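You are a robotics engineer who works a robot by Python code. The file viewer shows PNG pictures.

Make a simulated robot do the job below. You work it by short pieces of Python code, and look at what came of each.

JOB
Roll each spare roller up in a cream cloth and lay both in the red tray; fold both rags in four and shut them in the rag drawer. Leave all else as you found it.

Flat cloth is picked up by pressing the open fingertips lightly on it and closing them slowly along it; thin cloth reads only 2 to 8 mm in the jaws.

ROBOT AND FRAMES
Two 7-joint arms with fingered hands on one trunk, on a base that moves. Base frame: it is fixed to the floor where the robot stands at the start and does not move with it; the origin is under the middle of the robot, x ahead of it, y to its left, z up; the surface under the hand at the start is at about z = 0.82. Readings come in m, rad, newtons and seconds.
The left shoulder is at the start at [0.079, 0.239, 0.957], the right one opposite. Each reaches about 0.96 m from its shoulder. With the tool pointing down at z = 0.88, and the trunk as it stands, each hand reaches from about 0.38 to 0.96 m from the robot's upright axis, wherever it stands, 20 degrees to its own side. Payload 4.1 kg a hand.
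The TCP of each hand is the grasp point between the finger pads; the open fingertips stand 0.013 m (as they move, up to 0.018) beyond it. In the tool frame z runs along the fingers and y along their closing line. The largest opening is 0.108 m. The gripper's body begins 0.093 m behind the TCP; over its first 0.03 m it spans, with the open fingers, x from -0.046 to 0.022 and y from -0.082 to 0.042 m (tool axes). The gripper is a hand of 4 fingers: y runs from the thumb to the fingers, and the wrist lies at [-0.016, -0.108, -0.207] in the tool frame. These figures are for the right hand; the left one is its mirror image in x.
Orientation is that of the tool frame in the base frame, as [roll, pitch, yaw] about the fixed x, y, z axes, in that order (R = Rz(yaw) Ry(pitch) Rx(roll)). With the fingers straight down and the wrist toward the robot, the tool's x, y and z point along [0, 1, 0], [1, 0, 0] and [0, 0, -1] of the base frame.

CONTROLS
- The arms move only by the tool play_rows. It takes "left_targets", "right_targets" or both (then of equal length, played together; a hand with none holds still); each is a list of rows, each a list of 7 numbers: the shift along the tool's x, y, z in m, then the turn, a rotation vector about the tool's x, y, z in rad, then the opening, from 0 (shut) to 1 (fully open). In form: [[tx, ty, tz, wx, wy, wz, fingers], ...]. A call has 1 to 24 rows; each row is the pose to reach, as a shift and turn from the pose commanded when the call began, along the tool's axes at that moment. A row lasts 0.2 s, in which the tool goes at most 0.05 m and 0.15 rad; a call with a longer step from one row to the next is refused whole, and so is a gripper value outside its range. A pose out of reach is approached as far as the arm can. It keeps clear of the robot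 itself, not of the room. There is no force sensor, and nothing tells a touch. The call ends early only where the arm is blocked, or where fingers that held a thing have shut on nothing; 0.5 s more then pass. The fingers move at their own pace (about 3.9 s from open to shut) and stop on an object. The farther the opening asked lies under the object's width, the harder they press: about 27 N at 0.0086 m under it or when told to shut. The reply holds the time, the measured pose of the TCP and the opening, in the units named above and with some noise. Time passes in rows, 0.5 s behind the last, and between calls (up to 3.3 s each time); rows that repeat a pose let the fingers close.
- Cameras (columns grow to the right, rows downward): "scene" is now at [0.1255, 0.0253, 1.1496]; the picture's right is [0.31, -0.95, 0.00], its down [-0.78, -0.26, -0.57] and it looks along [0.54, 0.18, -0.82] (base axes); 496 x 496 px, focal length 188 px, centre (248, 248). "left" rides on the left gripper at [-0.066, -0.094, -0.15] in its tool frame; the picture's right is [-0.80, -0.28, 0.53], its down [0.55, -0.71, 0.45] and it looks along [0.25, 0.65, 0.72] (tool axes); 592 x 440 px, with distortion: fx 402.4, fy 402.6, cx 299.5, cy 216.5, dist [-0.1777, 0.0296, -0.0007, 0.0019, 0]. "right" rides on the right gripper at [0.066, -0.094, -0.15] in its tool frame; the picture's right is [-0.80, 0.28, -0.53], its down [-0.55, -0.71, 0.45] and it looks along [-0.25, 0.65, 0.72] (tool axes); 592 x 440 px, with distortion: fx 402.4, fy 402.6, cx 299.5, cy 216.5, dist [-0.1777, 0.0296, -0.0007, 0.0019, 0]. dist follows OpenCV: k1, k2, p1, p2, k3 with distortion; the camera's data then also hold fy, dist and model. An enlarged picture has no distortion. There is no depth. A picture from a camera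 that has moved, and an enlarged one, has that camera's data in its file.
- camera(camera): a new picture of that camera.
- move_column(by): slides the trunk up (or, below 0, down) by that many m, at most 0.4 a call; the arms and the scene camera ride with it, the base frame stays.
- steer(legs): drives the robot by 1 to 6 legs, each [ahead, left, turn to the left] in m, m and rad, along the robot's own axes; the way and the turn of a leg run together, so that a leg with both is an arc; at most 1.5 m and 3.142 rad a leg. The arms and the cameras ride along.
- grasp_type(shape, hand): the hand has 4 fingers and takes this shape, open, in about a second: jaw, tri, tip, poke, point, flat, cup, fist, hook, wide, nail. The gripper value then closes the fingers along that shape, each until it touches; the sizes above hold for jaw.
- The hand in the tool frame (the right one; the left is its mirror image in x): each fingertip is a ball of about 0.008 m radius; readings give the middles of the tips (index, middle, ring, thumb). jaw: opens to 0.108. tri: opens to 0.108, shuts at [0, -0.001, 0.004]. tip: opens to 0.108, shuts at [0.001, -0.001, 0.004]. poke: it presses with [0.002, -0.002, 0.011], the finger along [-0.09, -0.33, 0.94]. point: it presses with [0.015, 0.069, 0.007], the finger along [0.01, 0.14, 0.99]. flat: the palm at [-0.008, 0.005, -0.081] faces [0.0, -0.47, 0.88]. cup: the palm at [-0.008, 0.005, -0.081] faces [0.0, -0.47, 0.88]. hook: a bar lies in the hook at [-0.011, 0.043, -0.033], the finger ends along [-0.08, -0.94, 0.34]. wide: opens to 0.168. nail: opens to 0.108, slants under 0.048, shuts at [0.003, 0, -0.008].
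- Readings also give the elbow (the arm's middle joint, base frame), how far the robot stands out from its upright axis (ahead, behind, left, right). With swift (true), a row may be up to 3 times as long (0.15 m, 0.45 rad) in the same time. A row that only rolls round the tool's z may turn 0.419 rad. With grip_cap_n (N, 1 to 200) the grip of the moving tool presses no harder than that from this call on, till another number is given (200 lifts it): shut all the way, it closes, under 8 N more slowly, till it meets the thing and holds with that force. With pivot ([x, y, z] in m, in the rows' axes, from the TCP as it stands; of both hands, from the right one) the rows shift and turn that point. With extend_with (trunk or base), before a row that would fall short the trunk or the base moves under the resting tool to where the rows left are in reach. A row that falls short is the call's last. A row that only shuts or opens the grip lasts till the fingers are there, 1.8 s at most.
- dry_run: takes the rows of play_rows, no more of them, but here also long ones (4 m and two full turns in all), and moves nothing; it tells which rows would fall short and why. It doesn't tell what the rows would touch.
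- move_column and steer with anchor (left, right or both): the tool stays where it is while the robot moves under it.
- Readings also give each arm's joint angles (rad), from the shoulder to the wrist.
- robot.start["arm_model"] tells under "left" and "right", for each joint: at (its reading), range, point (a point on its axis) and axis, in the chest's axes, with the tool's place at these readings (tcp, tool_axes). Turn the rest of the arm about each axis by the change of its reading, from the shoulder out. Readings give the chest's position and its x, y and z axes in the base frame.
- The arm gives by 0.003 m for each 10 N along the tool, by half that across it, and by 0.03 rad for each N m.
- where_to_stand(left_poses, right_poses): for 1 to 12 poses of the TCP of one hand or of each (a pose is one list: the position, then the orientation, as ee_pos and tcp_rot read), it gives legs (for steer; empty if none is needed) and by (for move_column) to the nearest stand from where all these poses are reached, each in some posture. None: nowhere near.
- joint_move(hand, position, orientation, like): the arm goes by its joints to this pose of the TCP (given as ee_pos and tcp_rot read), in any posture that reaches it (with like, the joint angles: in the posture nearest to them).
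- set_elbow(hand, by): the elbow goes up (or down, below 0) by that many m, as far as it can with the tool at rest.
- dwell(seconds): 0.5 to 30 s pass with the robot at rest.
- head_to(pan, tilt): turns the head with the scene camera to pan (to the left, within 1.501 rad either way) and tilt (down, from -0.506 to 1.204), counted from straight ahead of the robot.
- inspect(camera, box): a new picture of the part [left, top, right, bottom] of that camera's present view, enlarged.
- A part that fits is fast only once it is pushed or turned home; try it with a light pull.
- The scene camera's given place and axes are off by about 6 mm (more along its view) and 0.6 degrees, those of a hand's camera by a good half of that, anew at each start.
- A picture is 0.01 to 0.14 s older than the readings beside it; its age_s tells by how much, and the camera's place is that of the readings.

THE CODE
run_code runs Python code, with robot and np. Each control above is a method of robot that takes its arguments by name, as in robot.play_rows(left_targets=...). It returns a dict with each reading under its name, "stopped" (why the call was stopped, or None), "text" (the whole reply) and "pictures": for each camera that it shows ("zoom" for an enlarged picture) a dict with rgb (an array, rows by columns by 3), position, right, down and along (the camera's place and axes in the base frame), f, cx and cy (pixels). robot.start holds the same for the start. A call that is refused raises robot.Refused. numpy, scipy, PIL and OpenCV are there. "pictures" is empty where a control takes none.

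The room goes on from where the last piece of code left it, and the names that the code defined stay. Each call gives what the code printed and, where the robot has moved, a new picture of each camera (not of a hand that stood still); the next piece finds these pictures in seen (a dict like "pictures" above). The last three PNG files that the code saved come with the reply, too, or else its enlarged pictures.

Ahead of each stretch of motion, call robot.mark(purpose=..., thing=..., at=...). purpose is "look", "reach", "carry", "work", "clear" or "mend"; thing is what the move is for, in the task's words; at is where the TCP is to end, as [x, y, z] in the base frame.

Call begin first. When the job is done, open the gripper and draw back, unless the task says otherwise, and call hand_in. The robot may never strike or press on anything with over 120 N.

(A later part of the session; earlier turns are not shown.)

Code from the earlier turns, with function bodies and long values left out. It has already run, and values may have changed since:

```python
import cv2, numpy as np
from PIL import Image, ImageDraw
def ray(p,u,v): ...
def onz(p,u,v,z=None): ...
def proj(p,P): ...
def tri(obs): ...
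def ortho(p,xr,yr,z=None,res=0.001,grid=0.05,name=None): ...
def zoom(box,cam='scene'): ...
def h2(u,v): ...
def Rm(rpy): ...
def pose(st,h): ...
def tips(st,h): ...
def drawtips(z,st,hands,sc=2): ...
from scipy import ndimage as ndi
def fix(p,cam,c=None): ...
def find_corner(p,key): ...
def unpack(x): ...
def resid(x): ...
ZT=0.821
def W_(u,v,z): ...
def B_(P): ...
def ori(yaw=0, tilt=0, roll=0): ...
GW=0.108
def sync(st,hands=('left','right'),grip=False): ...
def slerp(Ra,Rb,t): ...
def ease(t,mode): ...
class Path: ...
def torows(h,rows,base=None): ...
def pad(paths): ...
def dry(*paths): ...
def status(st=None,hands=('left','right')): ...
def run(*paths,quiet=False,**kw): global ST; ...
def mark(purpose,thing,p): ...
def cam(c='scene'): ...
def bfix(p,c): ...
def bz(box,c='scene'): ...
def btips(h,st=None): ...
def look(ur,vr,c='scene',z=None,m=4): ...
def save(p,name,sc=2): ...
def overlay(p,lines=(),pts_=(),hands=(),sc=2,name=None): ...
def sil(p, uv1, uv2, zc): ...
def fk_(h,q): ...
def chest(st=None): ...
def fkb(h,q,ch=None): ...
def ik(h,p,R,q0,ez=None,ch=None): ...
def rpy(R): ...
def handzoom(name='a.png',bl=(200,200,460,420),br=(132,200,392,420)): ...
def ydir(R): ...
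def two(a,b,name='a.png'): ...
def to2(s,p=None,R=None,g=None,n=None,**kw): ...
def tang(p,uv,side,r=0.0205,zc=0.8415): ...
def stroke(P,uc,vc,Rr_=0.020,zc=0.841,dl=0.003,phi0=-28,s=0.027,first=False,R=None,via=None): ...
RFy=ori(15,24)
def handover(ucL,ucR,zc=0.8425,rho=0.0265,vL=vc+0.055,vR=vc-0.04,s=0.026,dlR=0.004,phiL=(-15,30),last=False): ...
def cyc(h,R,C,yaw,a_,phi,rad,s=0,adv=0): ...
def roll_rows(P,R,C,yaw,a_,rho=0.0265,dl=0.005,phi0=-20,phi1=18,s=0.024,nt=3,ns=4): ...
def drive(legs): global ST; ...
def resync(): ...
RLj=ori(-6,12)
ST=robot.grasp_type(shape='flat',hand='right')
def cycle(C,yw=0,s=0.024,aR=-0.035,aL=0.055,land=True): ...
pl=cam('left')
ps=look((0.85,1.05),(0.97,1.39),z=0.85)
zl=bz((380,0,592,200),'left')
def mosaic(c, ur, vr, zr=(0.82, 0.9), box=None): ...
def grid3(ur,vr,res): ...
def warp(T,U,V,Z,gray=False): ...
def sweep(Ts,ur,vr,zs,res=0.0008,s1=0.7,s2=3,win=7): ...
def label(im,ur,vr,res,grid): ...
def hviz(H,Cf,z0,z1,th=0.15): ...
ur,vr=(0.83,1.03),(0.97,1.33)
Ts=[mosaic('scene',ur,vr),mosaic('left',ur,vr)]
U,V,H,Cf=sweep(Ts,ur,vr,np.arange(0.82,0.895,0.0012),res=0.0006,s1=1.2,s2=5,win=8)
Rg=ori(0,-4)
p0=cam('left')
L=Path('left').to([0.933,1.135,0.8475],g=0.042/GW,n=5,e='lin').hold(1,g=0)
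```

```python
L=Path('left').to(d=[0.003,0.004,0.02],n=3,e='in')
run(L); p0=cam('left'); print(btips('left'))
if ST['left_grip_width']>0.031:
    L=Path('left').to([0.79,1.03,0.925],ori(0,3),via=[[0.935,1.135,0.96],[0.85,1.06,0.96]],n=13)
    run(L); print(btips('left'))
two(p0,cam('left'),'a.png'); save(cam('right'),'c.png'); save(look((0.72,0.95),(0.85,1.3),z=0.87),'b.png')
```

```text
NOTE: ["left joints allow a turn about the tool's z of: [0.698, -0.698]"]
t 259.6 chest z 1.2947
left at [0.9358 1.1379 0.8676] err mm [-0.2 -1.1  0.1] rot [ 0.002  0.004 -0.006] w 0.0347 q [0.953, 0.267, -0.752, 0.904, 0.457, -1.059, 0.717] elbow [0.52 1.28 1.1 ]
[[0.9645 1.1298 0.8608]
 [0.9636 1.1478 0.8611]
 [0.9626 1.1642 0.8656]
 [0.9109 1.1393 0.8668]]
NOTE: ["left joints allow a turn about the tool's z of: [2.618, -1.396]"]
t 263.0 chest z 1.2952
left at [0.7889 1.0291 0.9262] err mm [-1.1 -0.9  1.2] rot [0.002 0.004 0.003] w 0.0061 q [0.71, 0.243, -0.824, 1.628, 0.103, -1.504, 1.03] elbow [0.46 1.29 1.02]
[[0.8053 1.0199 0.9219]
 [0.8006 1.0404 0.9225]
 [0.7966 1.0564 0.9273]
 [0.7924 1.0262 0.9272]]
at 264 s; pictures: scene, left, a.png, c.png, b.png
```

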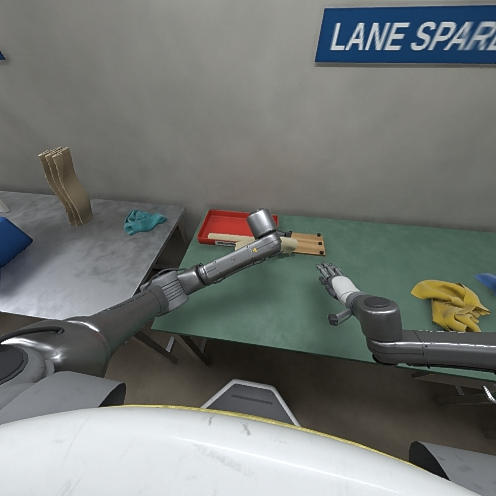

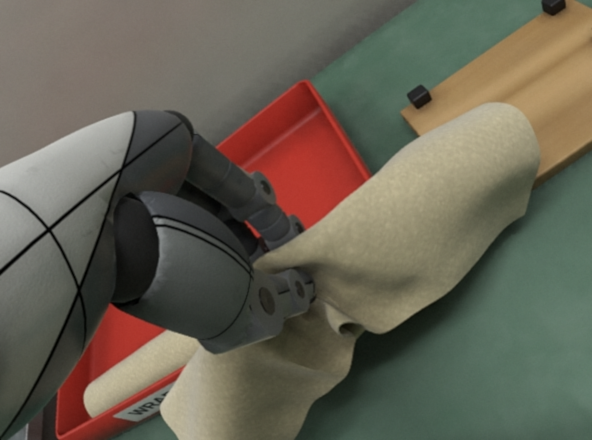

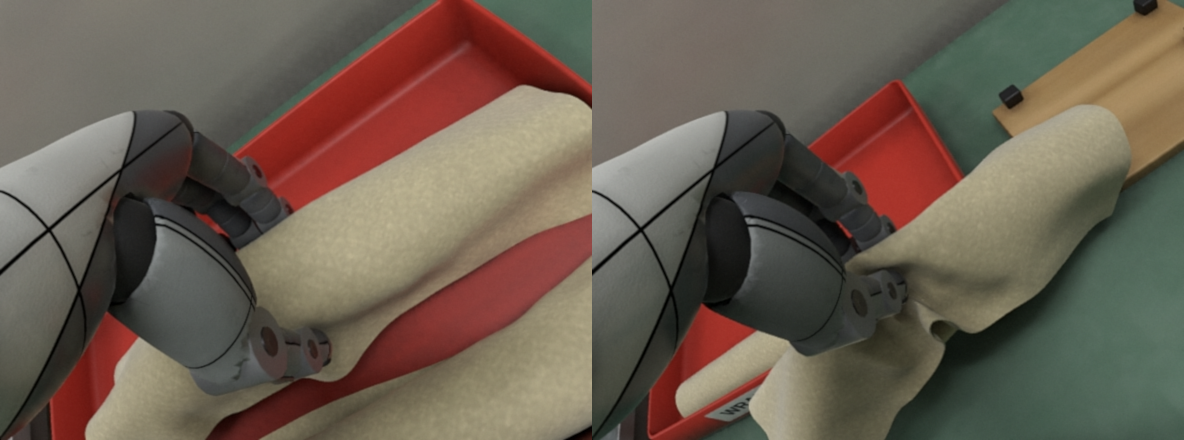

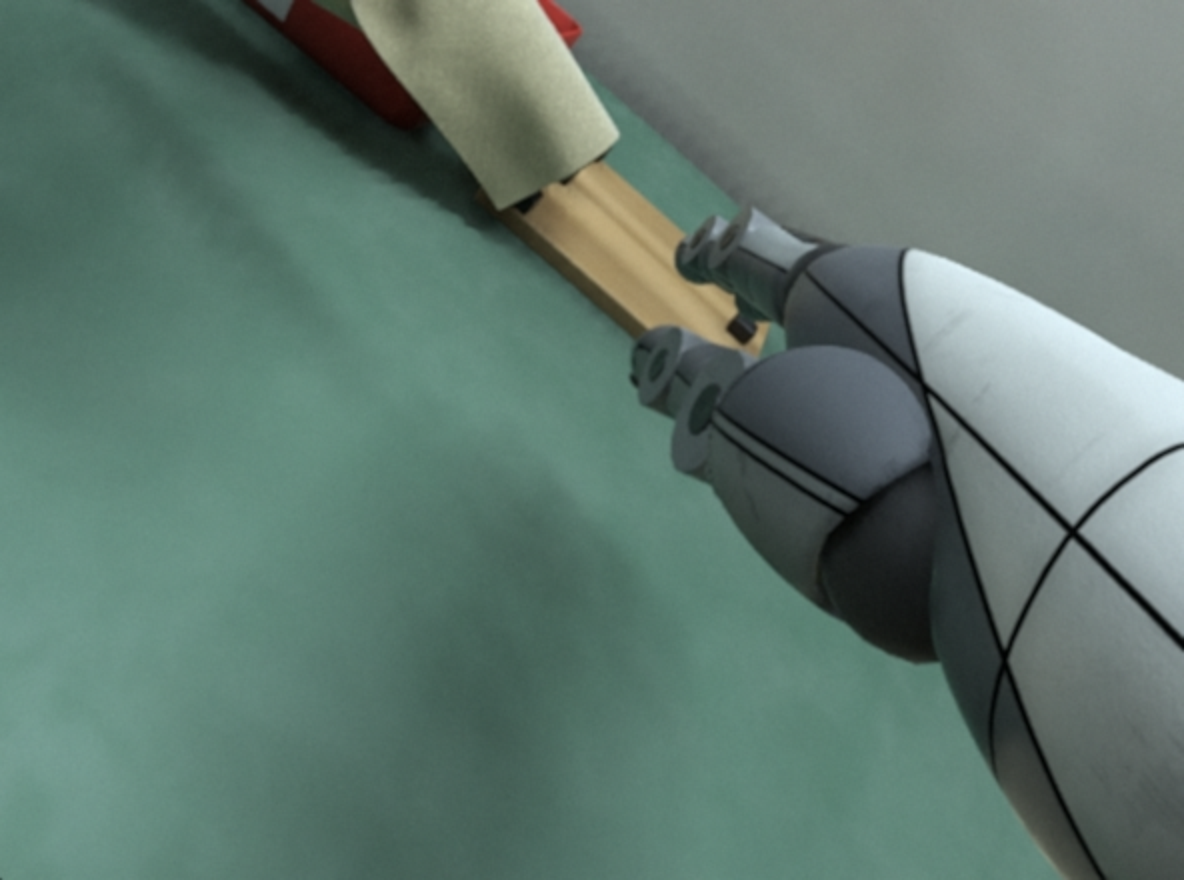

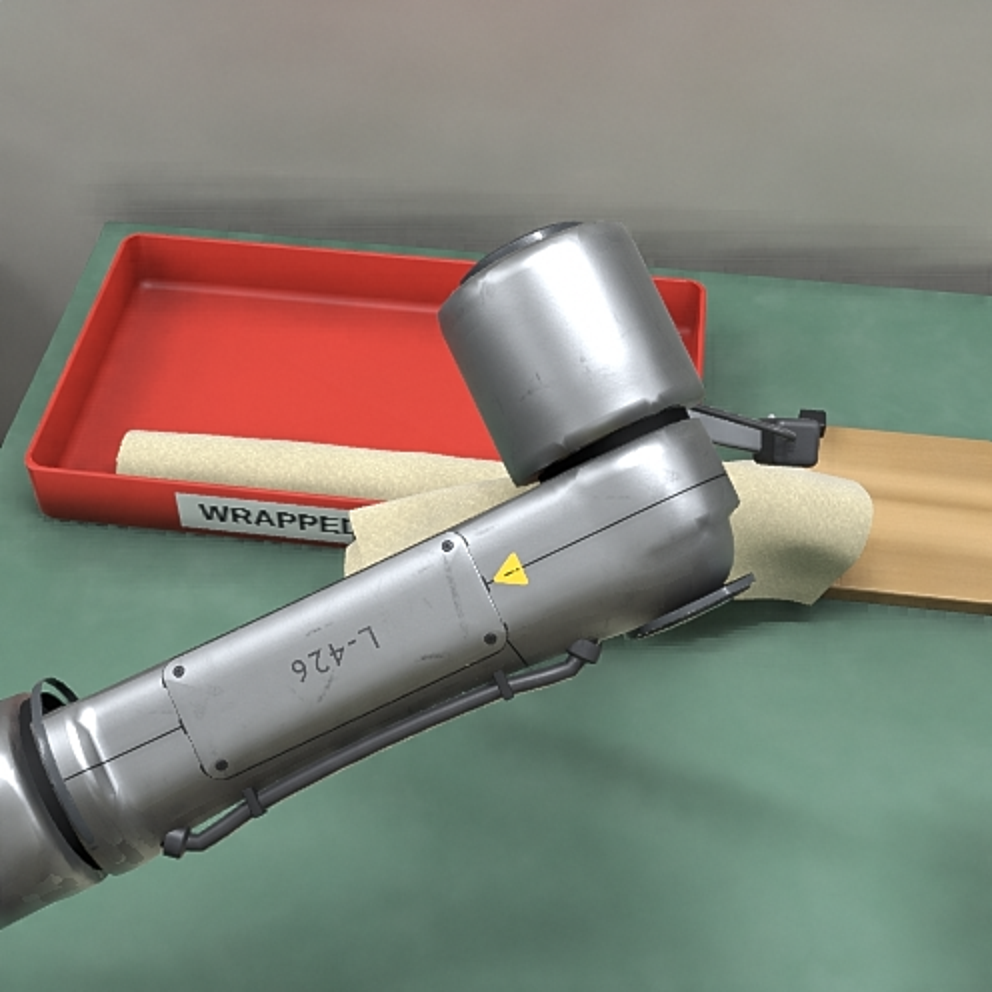

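```python
L=Path('left').to([0.775,1.025,0.872],n=7)
run(L); p0=cam('left'); r0=cam('right')
L=Path('left').to(d=[0,0,-0.004],g=0.03/GW,n=6,e='lin').to([0.70,1.10,0.93],RLj,0.09/GW,via=[[0.775,1.03,0.93]],n=8)
run(L); two(p0,r0,'a.png'); ps=look((0.68,0.86),(0.84,1.22),z=0.83); save(ps,'b.png'); save(cam('right'),'c.png')
```

```text
NOTE: ["left joints allow a turn about the tool's z of: [2.618, -1.571]"]
t 265.7 chest z 1.295
left at [0.7741 1.0248 0.8745] err mm [-0.9 -0.2  2.5] rot [0.002 0.004 0.003] w 0.0048 q [0.646, 0.234, -0.881, 1.576, 0.042, -1.414, 1.075] elbow [0.44 1.29 1.01]
NOTE: ["left joints allow a turn about the tool's z of: [5.411, -1.222]"]
t 270.6 chest z 1.2946
left at [0.699  1.0994 0.9311] err mm [-1.  -0.6  1.1] rot [ 0.002  0.002 -0.001] w 0.0782 q [0.449, 0.466, -0.867, 2.059, -0.058, -1.447, 1.005] elbow [0.37 1.39 0.99]
at 271 s; pictures: scene, left, a.png, b.png, c.png
```

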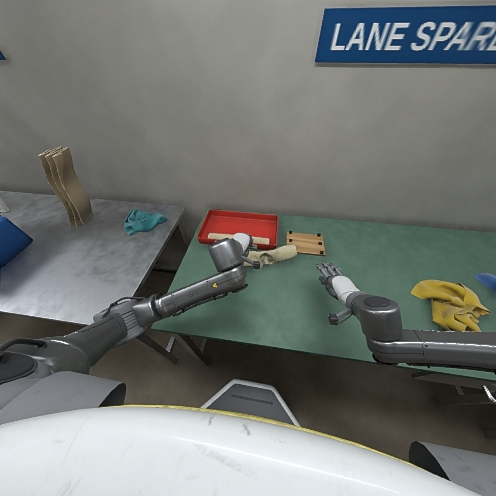

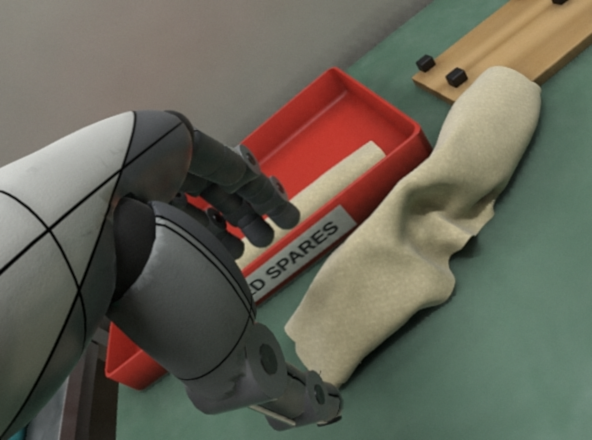

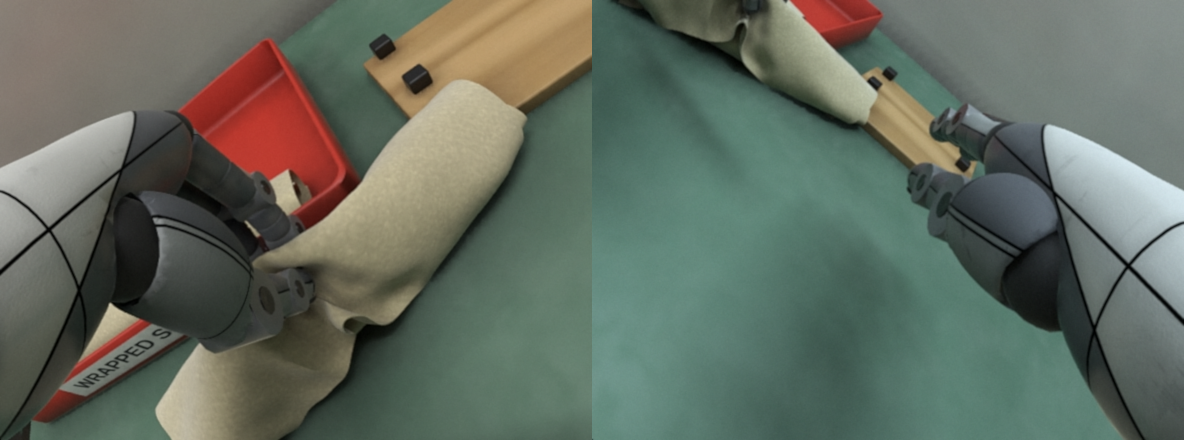

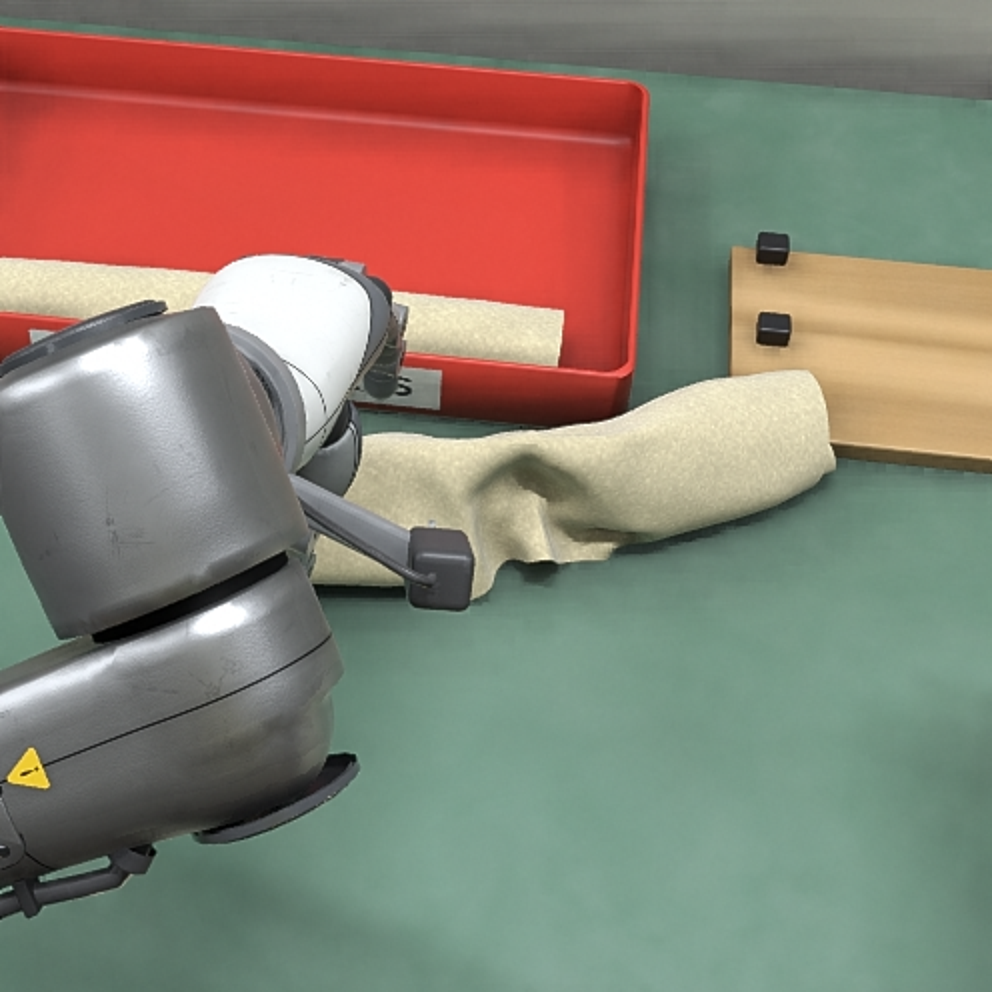

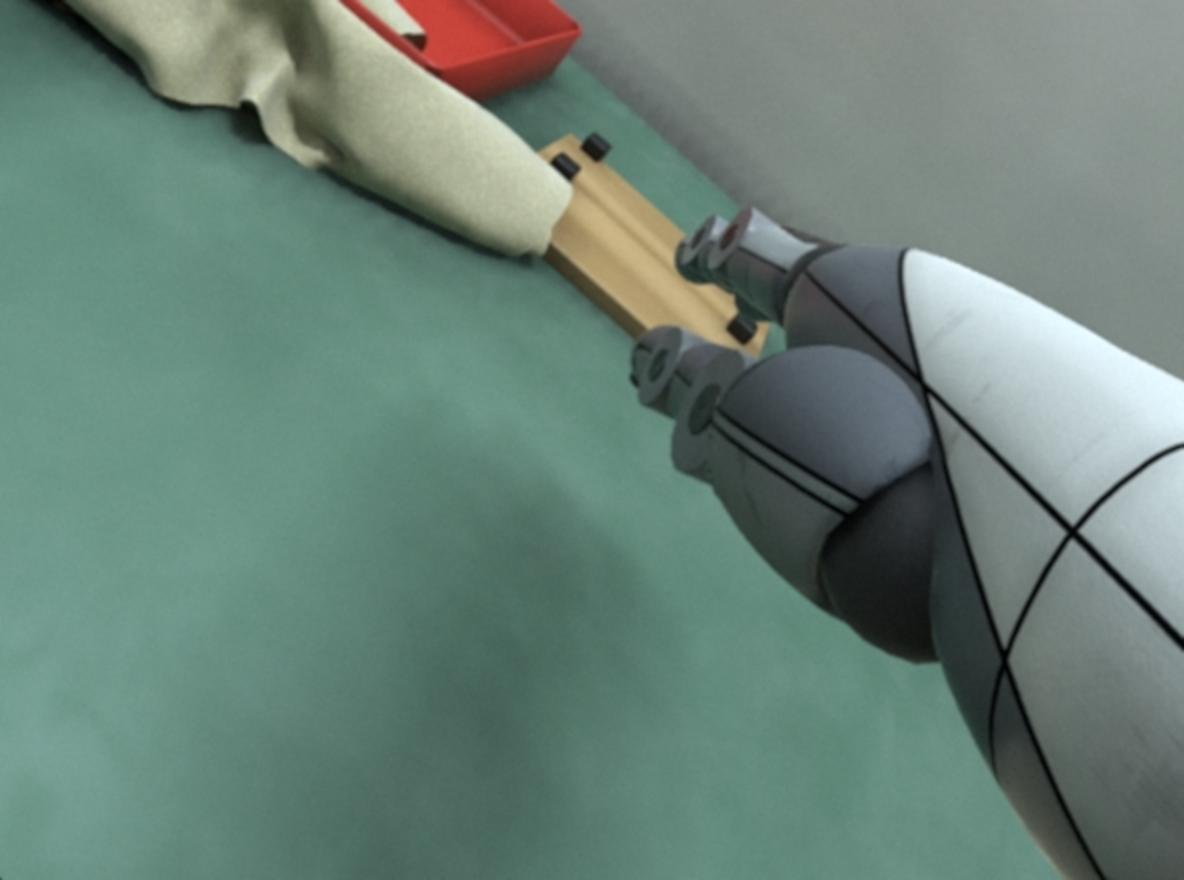

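```python
def hmap(cams,ur,vr,z0=0.818,z1=0.89,res=0.0006,name='a.png',grid=0.02,tex=0,dz=0.0012,win=7):
    Ts=[mosaic(c,ur,vr,(z0,z1)) for c in cams]
    U,V,H,Cf=sweep(Ts,ur,vr,np.arange(z0,z1,dz),res=res,s1=0.0007/res,s2=0.003/res,win=win*0.0006/res)
    Hm=ndi.median_filter(np.where(Cf>0.2,H,ZT).astype(np.float32),11)
    a=label(hviz(H,Cf,z0,z1,0.2),ur,vr,res,grid); b=label(warp(Ts[tex],U,V,Hm)[0],ur,vr,res,grid)
    Image.fromarray(np.vstack([a,b]) if a.shape[0]<a.shape[1]*0.8 else np.hstack([a,b])).save(name); return U,V,H,Cf,Ts
U,V,H,Cf,Ts=hmap(['left','scene'],(0.68,0.88),(0.86,1.2),res=0.0005)
save(bz((260,40,580,400),'left'),'b.png')
for v in (0.92,0.95,0.98,1.01,1.05,1.08,1.11):
    j=np.argmin(abs(V[0]-v)); print(v,' '.join('%.2f:%s'%(U[i,0],'%.3f'%H[i,j] if Cf[i,j]>0.25 else '-') for i in range(60,340,20)))
```

```text
0.92 0.85:0.853 0.84:0.888 0.83:0.889 0.82:0.886 0.81:0.859 0.80:0.818 0.79:0.819 0.78:0.831 0.77:0.837 0.76:0.847 0.75:0.861 0.74:- 0.73:- 0.72:-
0.95 0.85:0.877 0.84:0.855 0.83:0.862 0.82:0.867 0.81:0.870 0.80:0.870 0.79:0.865 0.78:0.818 0.77:0.828 0.76:0.838 0.75:0.849 0.74:0.858 0.73:0.825 0.72:-
0.98 0.85:0.861 0.84:0.862 0.83:0.846 0.82:0.850 0.81:0.859 0.80:0.867 0.79:0.859 0.78:0.877 0.77:0.820 0.76:0.826 0.75:0.841 0.74:0.855 0.73:0.831 0.72:0.843
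1.01 0.85:0.858 0.84:0.861 0.83:0.862 0.82:- 0.81:- 0.80:0.866 0.79:0.871 0.78:0.837 0.77:0.844 0.76:0.878 0.75:0.822 0.74:0.835 0.73:0.848 0.72:0.844
1.05 0.85:0.860 0.84:0.860 0.83:0.861 0.82:0.856 0.81:0.846 0.80:0.836 0.79:0.840 0.78:0.840 0.77:0.880 0.76:0.860 0.75:0.871 0.74:0.880 0.73:0.890 0.72:0.890
1.08 0.85:0.862 0.84:0.820 0.83:0.826 0.82:0.830 0.81:- 0.80:- 0.79:0.861 0.78:0.865 0.77:- 0.76:0.870 0.75:0.865 0.74:0.868 0.73:0.818 0.72:0.828
1.11 0.85:- 0.84:0.820 0.83:0.826 0.82:- 0.81:- 0.80:- 0.79:- 0.78:0.856 0.77:0.862 0.76:- 0.75:- 0.74:0.890 0.73:0.818 0.72:0.830
at 271 s; pictures: a.png, b.png
```

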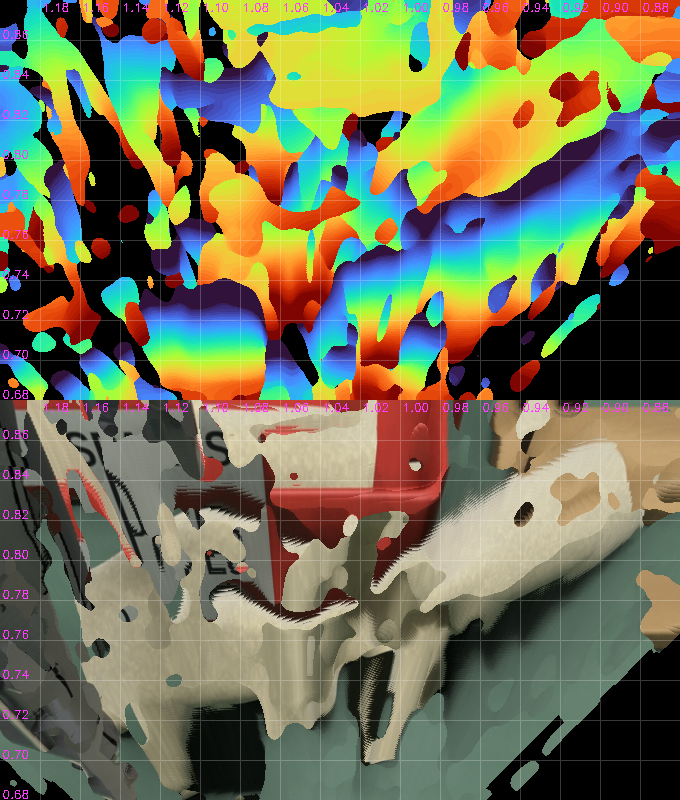

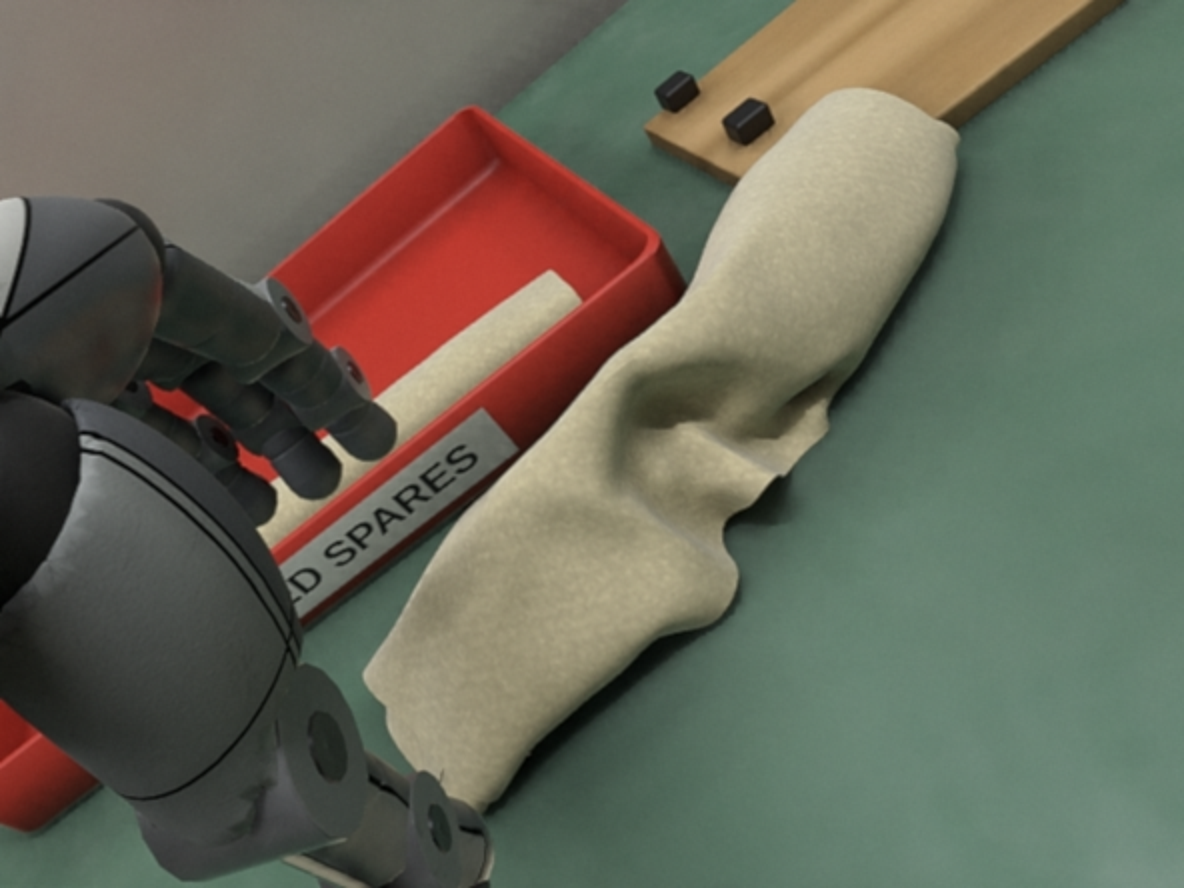

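```python
def back_stroke(P,C,yw,a_=0.0,s=0.02,phi0=18,phi1=-25,first=False,rho=0.0265,dl=0.005,R=None):
    R=RFy if R is None else R
    pre=cyc(P.h,R,C,yw,a_,phi0,rho+0.016,s)
    if first: P.to(pre,R,via=[pre+[-0.04,0,0.03]],n=first)
    else: P.to(pre,R,via=[P.cur[0]+[0,0,0.028]],n=4)
    P.to(cyc(P.h,R,C,yw,a_,phi0,rho-dl,s),n=2,e='out')
    for k in (0.33,0.66,1.0): P.add(cyc(P.h,R,C,yw,a_,phi0,rho-dl,s*(1-k),-s*k),R)
    for ph in np.linspace(phi0,phi1,4)[1:]:
        adv=-s+rho*np.radians(ph-phi0); P.add(cyc(P.h,R,C,yw,a_,ph,rho-dl,0,adv),R)
    return np.asarray(C)+adv*np.array([np.cos(np.radians(yw)),np.sin(np.radians(yw)),0])
C=np.array([0.783,1.04,0.842])
L=Path('left').to([0.64,1.20,0.95],ori(-25,10),0.09/GW,n=5)
Rr=Path('right'); C1=back_stroke(Rr,C,17,first=8)
mark('mend','second roll',Rr.cur[0])
dry(L,Rr); run(L,Rr); print(C1,btips('right'))
ps=look((0.62,0.86),(0.84,1.22),z=0.83); ortho(ps,(0.6,0.88),(0.82,1.22),z=0.842,res=0.0005,grid=0.02,name='b.png'); save(cam('left'),'a.png')
```

```text
16 rows; every row is in reach
left fingertips at the last pose, as now bent (base frame): [[0.751, 1.127, 0.955], [0.76, 1.144, 0.955], [0.767, 1.159, 0.959], [0.671, 1.187, 0.939]]
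right fingertips at the last pose, as now bent (base frame): [[0.781, 0.999, 0.863], [0.797, 0.977, 0.863], [0.791, 0.952, 0.864], [0.734, 0.991, 0.847]]
NOTE: ["left joints allow a turn about the tool's z of: [5.061, -1.571]", "right joints allow a turn about the tool's z of: [1.92, -4.538]"]
t 275.1 chest z 1.2959
left at [0.6393 1.2001 0.9503] err mm [-0.7  0.1  0.3] rot [-0.003 -0.001  0.002] w 0.0925 q [0.297, 0.888, -0.74, 2.334, 0.312, -1.14, 0.773] elbow [0.31 1.53 1.06]
right at [0.6395 1.0098 0.7967] err mm [-0.7 -1.   0.3] rot [-0.     0.001 -0.002] w 0.0 q [0.723, 0.555, -1.693, 1.761, -0.492, -1.189, 1.862] elbow [0.43 0.63 1.05]
[0.7449 1.0283 0.842 ] [[0.7182 1.0429 0.8634]
 [0.7352 1.0221 0.8621]
 [0.7311 0.9974 0.8639]
 [0.671  1.0327 0.8455]]
at 275 s; pictures: scene, right, left, b.png, a.png
```

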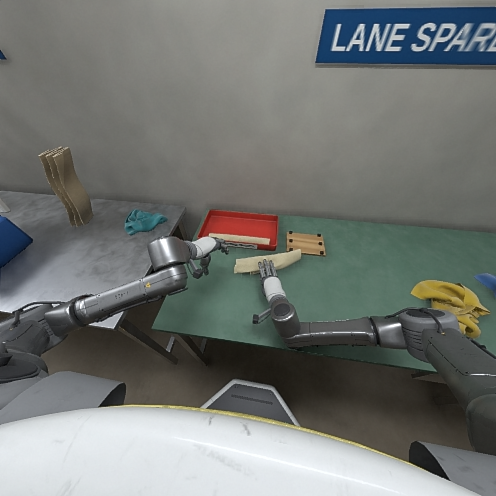

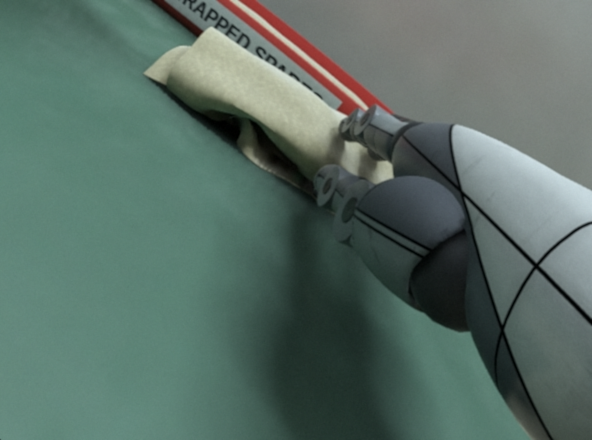

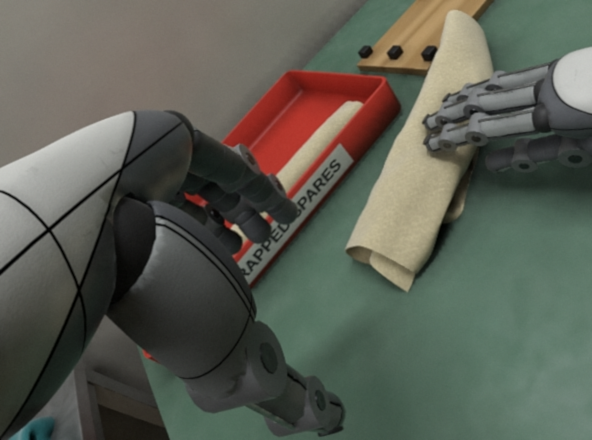

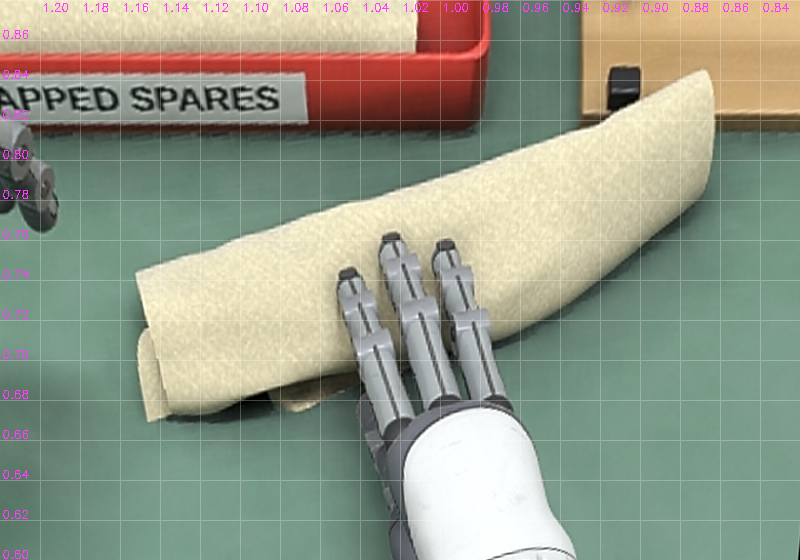

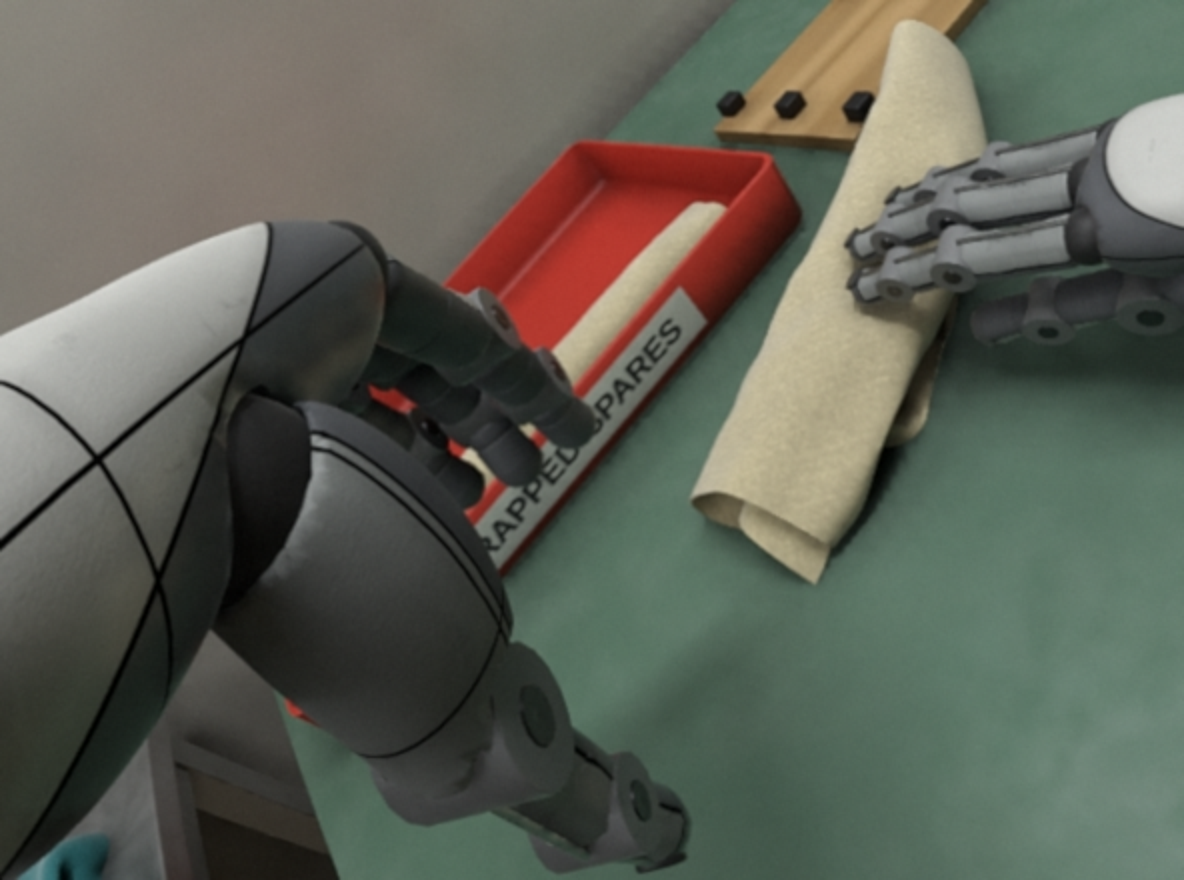

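```python
U,V,H,Cf,Ts=hmap(['left','scene'],(0.64,0.86),(0.86,1.2),z0=0.83,z1=0.88,res=0.0005)
def prof(vs,step=16,th=0.25):
    for v in vs:
        j=np.argmin(abs(V[0]-v)); print(v,' '.join('%.3f:%s'%(U[i,0],'%.0f'%((H[i,j]-ZT)*1000) if Cf[i,j]>th else '-') for i in range(40,U.shape[0]-20,step)))
prof((0.94,0.96,0.98,1.07,1.09,1.11))
```

```text
0.94 0.840:23 0.832:22 0.824:23 0.816:31 0.808:28 0.800:39 0.792:46 0.784:52 0.776:44 0.768:40 0.760:34 0.752:32 0.744:27 0.736:16 0.728:- 0.720:- 0.712:20 0.704:58 0.696:55 0.688:- 0.680:- 0.672:- 0.664:- 0.656:-
0.96 0.840:51 0.832:33 0.824:- 0.816:- 0.808:21 0.800:31 0.792:38 0.784:43 0.776:57 0.768:40 0.760:37 0.752:33 0.744:- 0.736:- 0.728:10 0.720:56 0.712:58 0.704:57 0.696:58 0.688:- 0.680:- 0.672:- 0.664:11 0.656:-
0.98 0.840:43 0.832:44 0.824:- 0.816:- 0.808:58 0.800:25 0.792:31 0.784:38 0.776:46 0.768:53 0.760:9 0.752:- 0.744:- 0.736:23 0.728:50 0.720:19 0.712:19 0.704:9 0.696:9 0.688:34 0.680:35 0.672:50 0.664:44 0.656:47
1.07 0.840:- 0.832:9 0.824:11 0.816:- 0.808:- 0.800:- 0.792:- 0.784:11 0.776:17 0.768:25 0.760:33 0.752:40 0.744:40 0.736:40 0.728:40 0.720:39 0.712:35 0.704:31 0.696:10 0.688:22 0.680:34 0.672:47 0.664:58 0.656:-
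1.09 0.840:43 0.832:35 0.824:38 0.816:- 0.808:- 0.800:17 0.792:- 0.784:- 0.776:- 0.768:21 0.760:27 0.752:33 0.744:39 0.736:39 0.728:39 0.720:39 0.712:37 0.704:32 0.696:9 0.688:16 0.680:27 0.672:39 0.664:50 0.656:-
1.11 0.840:44 0.832:35 0.824:38 0.816:- 0.808:- 0.800:- 0.792:41 0.784:46 0.776:- 0.768:- 0.760:21 0.752:27 0.744:35 0.736:38 0.728:38 0.720:38 0.712:37 0.704:33 0.696:26 0.688:9 0.680:11 0.672:19 0.664:28 0.656:38
at 275 s; pictures: a.png
```

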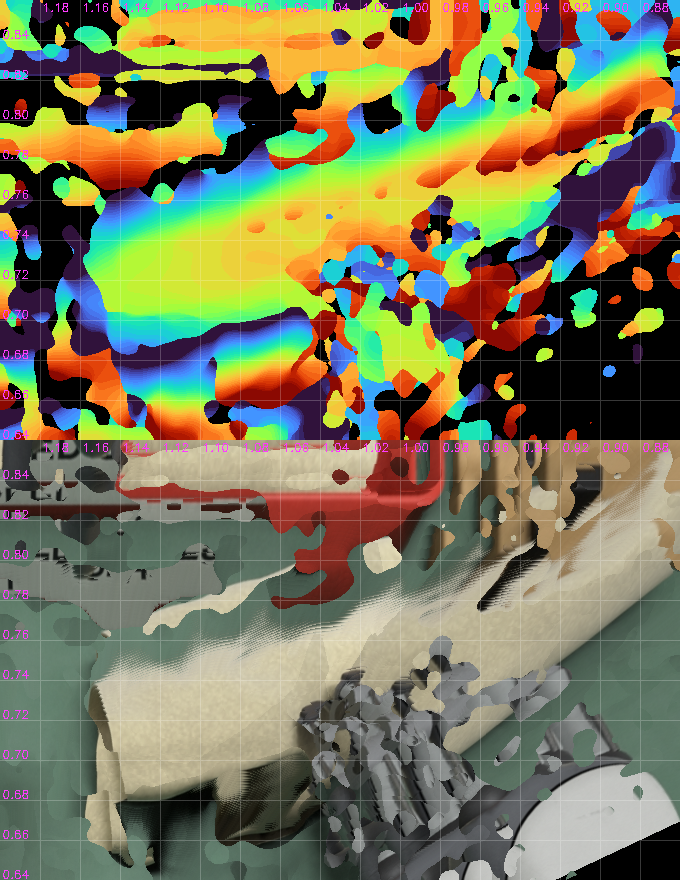

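```python
RLj=ori(4,12); yw=18
C=np.array([0.757,1.02,0.8413])
Rr=Path('right'); C1=back_stroke(Rr,C,yw,a_=-0.025,s=0.022,phi1=-8)
L=Path('left').hold(4).to(cyc('left',RLj,C1,yw,0.05,25,0.05),RLj,1.0,n=8).to(cyc('left',RLj,C1,yw,0.05,25,0.021),n=3,e='out')
mark('mend','second roll',Rr.cur[0])
dry(L,Rr); run(L,Rr); print(C1,btips('left'),btips('right'))
ps=look((0.62,0.86),(0.84,1.22),z=0.83); ortho(ps,(0.6,0.88),(0.82,1.22),z=0.842,res=0.0005,grid=0.02,name='b.png'); save(cam('right'),'a.png')
```

```text
15 rows; every row is in reach
left fingertips at the last pose, as now bent (base frame): [[0.771, 0.995, 0.858], [0.771, 1.014, 0.858], [0.771, 1.031, 0.863], [0.669, 1.009, 0.839]]
right fingertips at the last pose, as now bent (base frame): [[0.771, 0.958, 0.865], [0.788, 0.937, 0.864], [0.782, 0.912, 0.865], [0.724, 0.95, 0.847]]
NOTE: ["left joints allow a turn about the tool's z of: [5.76, -0.349]", "right joints allow a turn about the tool's z of: [0.349, -3.316]"]
t 278.6 chest z 1.2954
left at [0.6571 1.0441 0.8561] err mm [-0.2 -1.4  4.8] rot [-0.002 -0.012 -0.001] w 0.1057 q [0.34, 0.272, -1.005, 1.868, -0.379, -1.471, 1.208] elbow [0.33 1.32 0.95]
right at [0.6334 0.9681 0.7993] err mm [-0.2 -1.7  1.8] rot [ 0.003 -0.005 -0.003] w 0.1037 q [0.705, 0.656, -1.7, 1.817, -0.543, -1.157, 1.892] elbow [0.42 0.59 1.06]
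[0.7246 1.0095 0.8413] [[0.7195 1.0404 0.8666]
 [0.7183 1.0589 0.8661]
 [0.7156 1.0768 0.8694]
 [0.5983 1.0473 0.8408]] [[0.7107 1.0021 0.865 ]
 [0.729  0.9813 0.866 ]
 [0.7245 0.9554 0.867 ]
 [0.6645 0.9909 0.8484]]
at 279 s; pictures: scene, right, left, b.png, a.png
```

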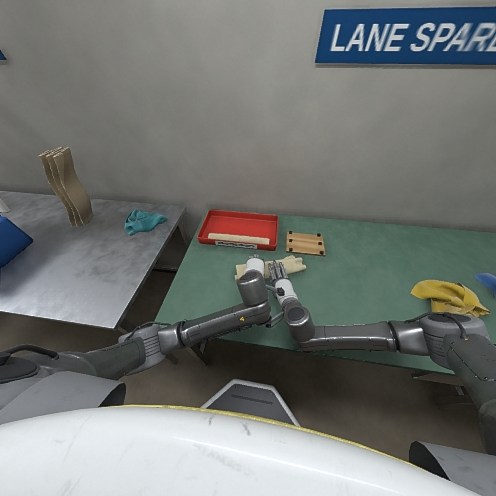

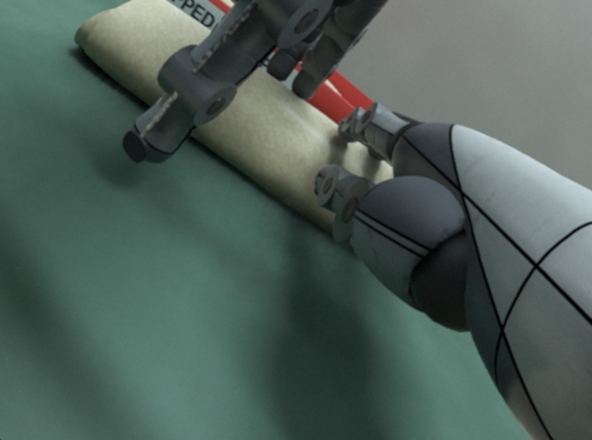

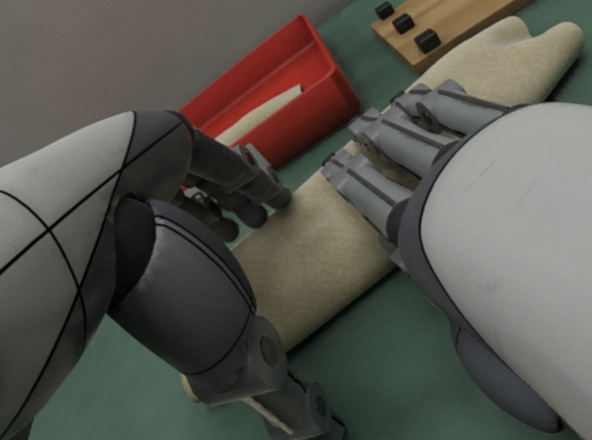

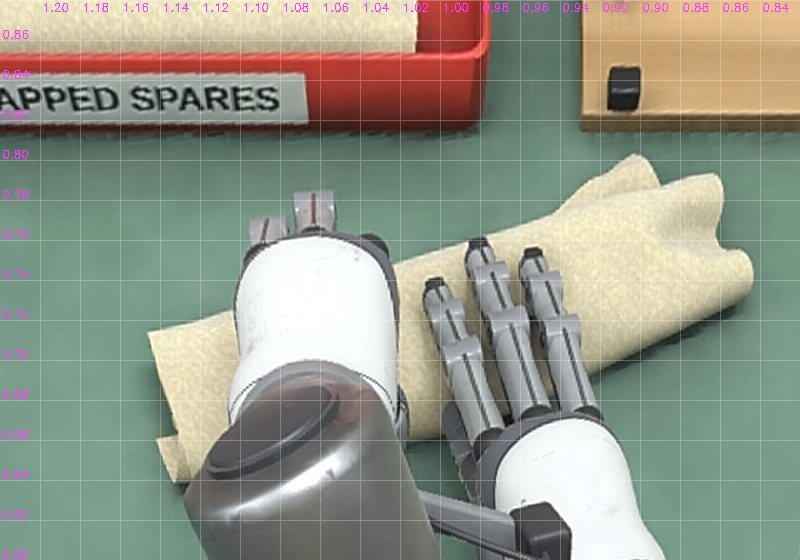

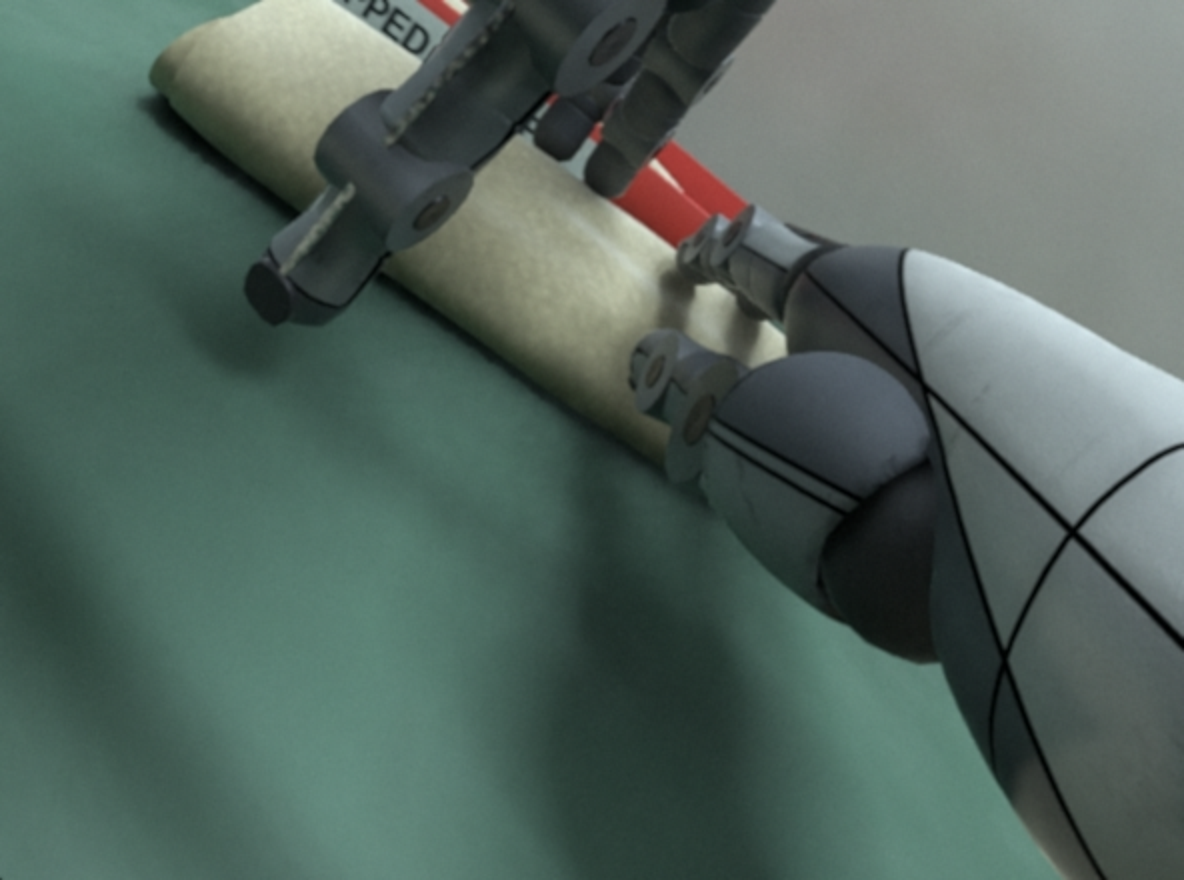

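```python
def back_cycle(C,yw,aR=-0.025,aL=0.05,phiL=(25,-10),s=0.024,land=True):
    L=Path('left').hold(1); Rr=Path('right').to(d=[0.002,0,0.017],n=1)
    Ca=roll_rows(L,RLj,C,yw,aL,dl=0.0055,phi0=phiL[0],phi1=phiL[1],s=0,nt=4)
    Rr.to(cyc('right',RFy,Ca,yw,aR,18,0.042,s),n=4,e='lin').to(cyc('right',RFy,Ca,yw,aR,18,0.0215,s),n=2,e='out').hold(1)
    L.hold(2).to(d=[0.002,0,0.022],n=1)
    for k in (0.33,0.66,1.0): Rr.add(cyc('right',RFy,Ca,yw,aR,18,0.0215,s*(1-k),-s*k),RFy)
    for ph in np.linspace(18,-8,3)[1:]:
        adv=-s+0.0265*np.radians(ph-18); Rr.add(cyc('right',RFy,Ca,yw,aR,ph,0.0215,0,adv),RFy)
    Cb=Ca+adv*np.array([np.cos(np.radians(yw)),np.sin(np.radians(yw)),0])
    if land: L.to(cyc('left',RLj,Cb,yw,aL,25,0.045),n=5).to(cyc('left',RLj,Cb,yw,aL,25,0.021),n=3,e='out')
    return L,Rr,Cb
L,Rr,C2=back_cycle(C1,17)
mark('mend','second roll',Rr.cur[0])
run(L,Rr); print(C2,btips('left'),btips('right'))
ps=look((0.56,0.86),(0.8,1.2),z=0.83); ortho(ps,(0.56,0.86),(0.80,1.20),z=0.842,res=0.0005,grid=0.02,name='b.png')
```

```text
NOTE: ["left joints allow a turn about the tool's z of: [5.934, -0.349]", "right joints allow a turn about the tool's z of: [0.349, -3.316]"]
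t 283.2 chest z 1.2955
left at [0.6079 1.0294 0.8554] err mm [-0.4 -1.   4.1] rot [-0.001 -0.012 -0.003] w 0.1057 q [0.271, 0.25, -1.073, 1.937, -0.468, -1.538, 1.218] elbow [0.3  1.32 0.94]
right at [0.5825 0.9523 0.7989] err mm [-0.7 -2.2  1.4] rot [ 0.003 -0.003 -0.003] w 0.0 q [0.632, 0.702, -1.733, 1.918, -0.625, -1.23, 1.885] elbow [0.39 0.57 1.05]
[0.6747 0.9942 0.8413] [[0.6712 1.0239 0.8665]
 [0.6692 1.044  0.8654]
 [0.6665 1.0619 0.8687]
 [0.5492 1.0327 0.8401]] [[0.6609 0.9868 0.8655]
 [0.6781 0.9664 0.865 ]
 [0.6738 0.9396 0.8664]
 [0.6138 0.9751 0.8479]]
at 284 s; pictures: scene, right, left, b.png
```

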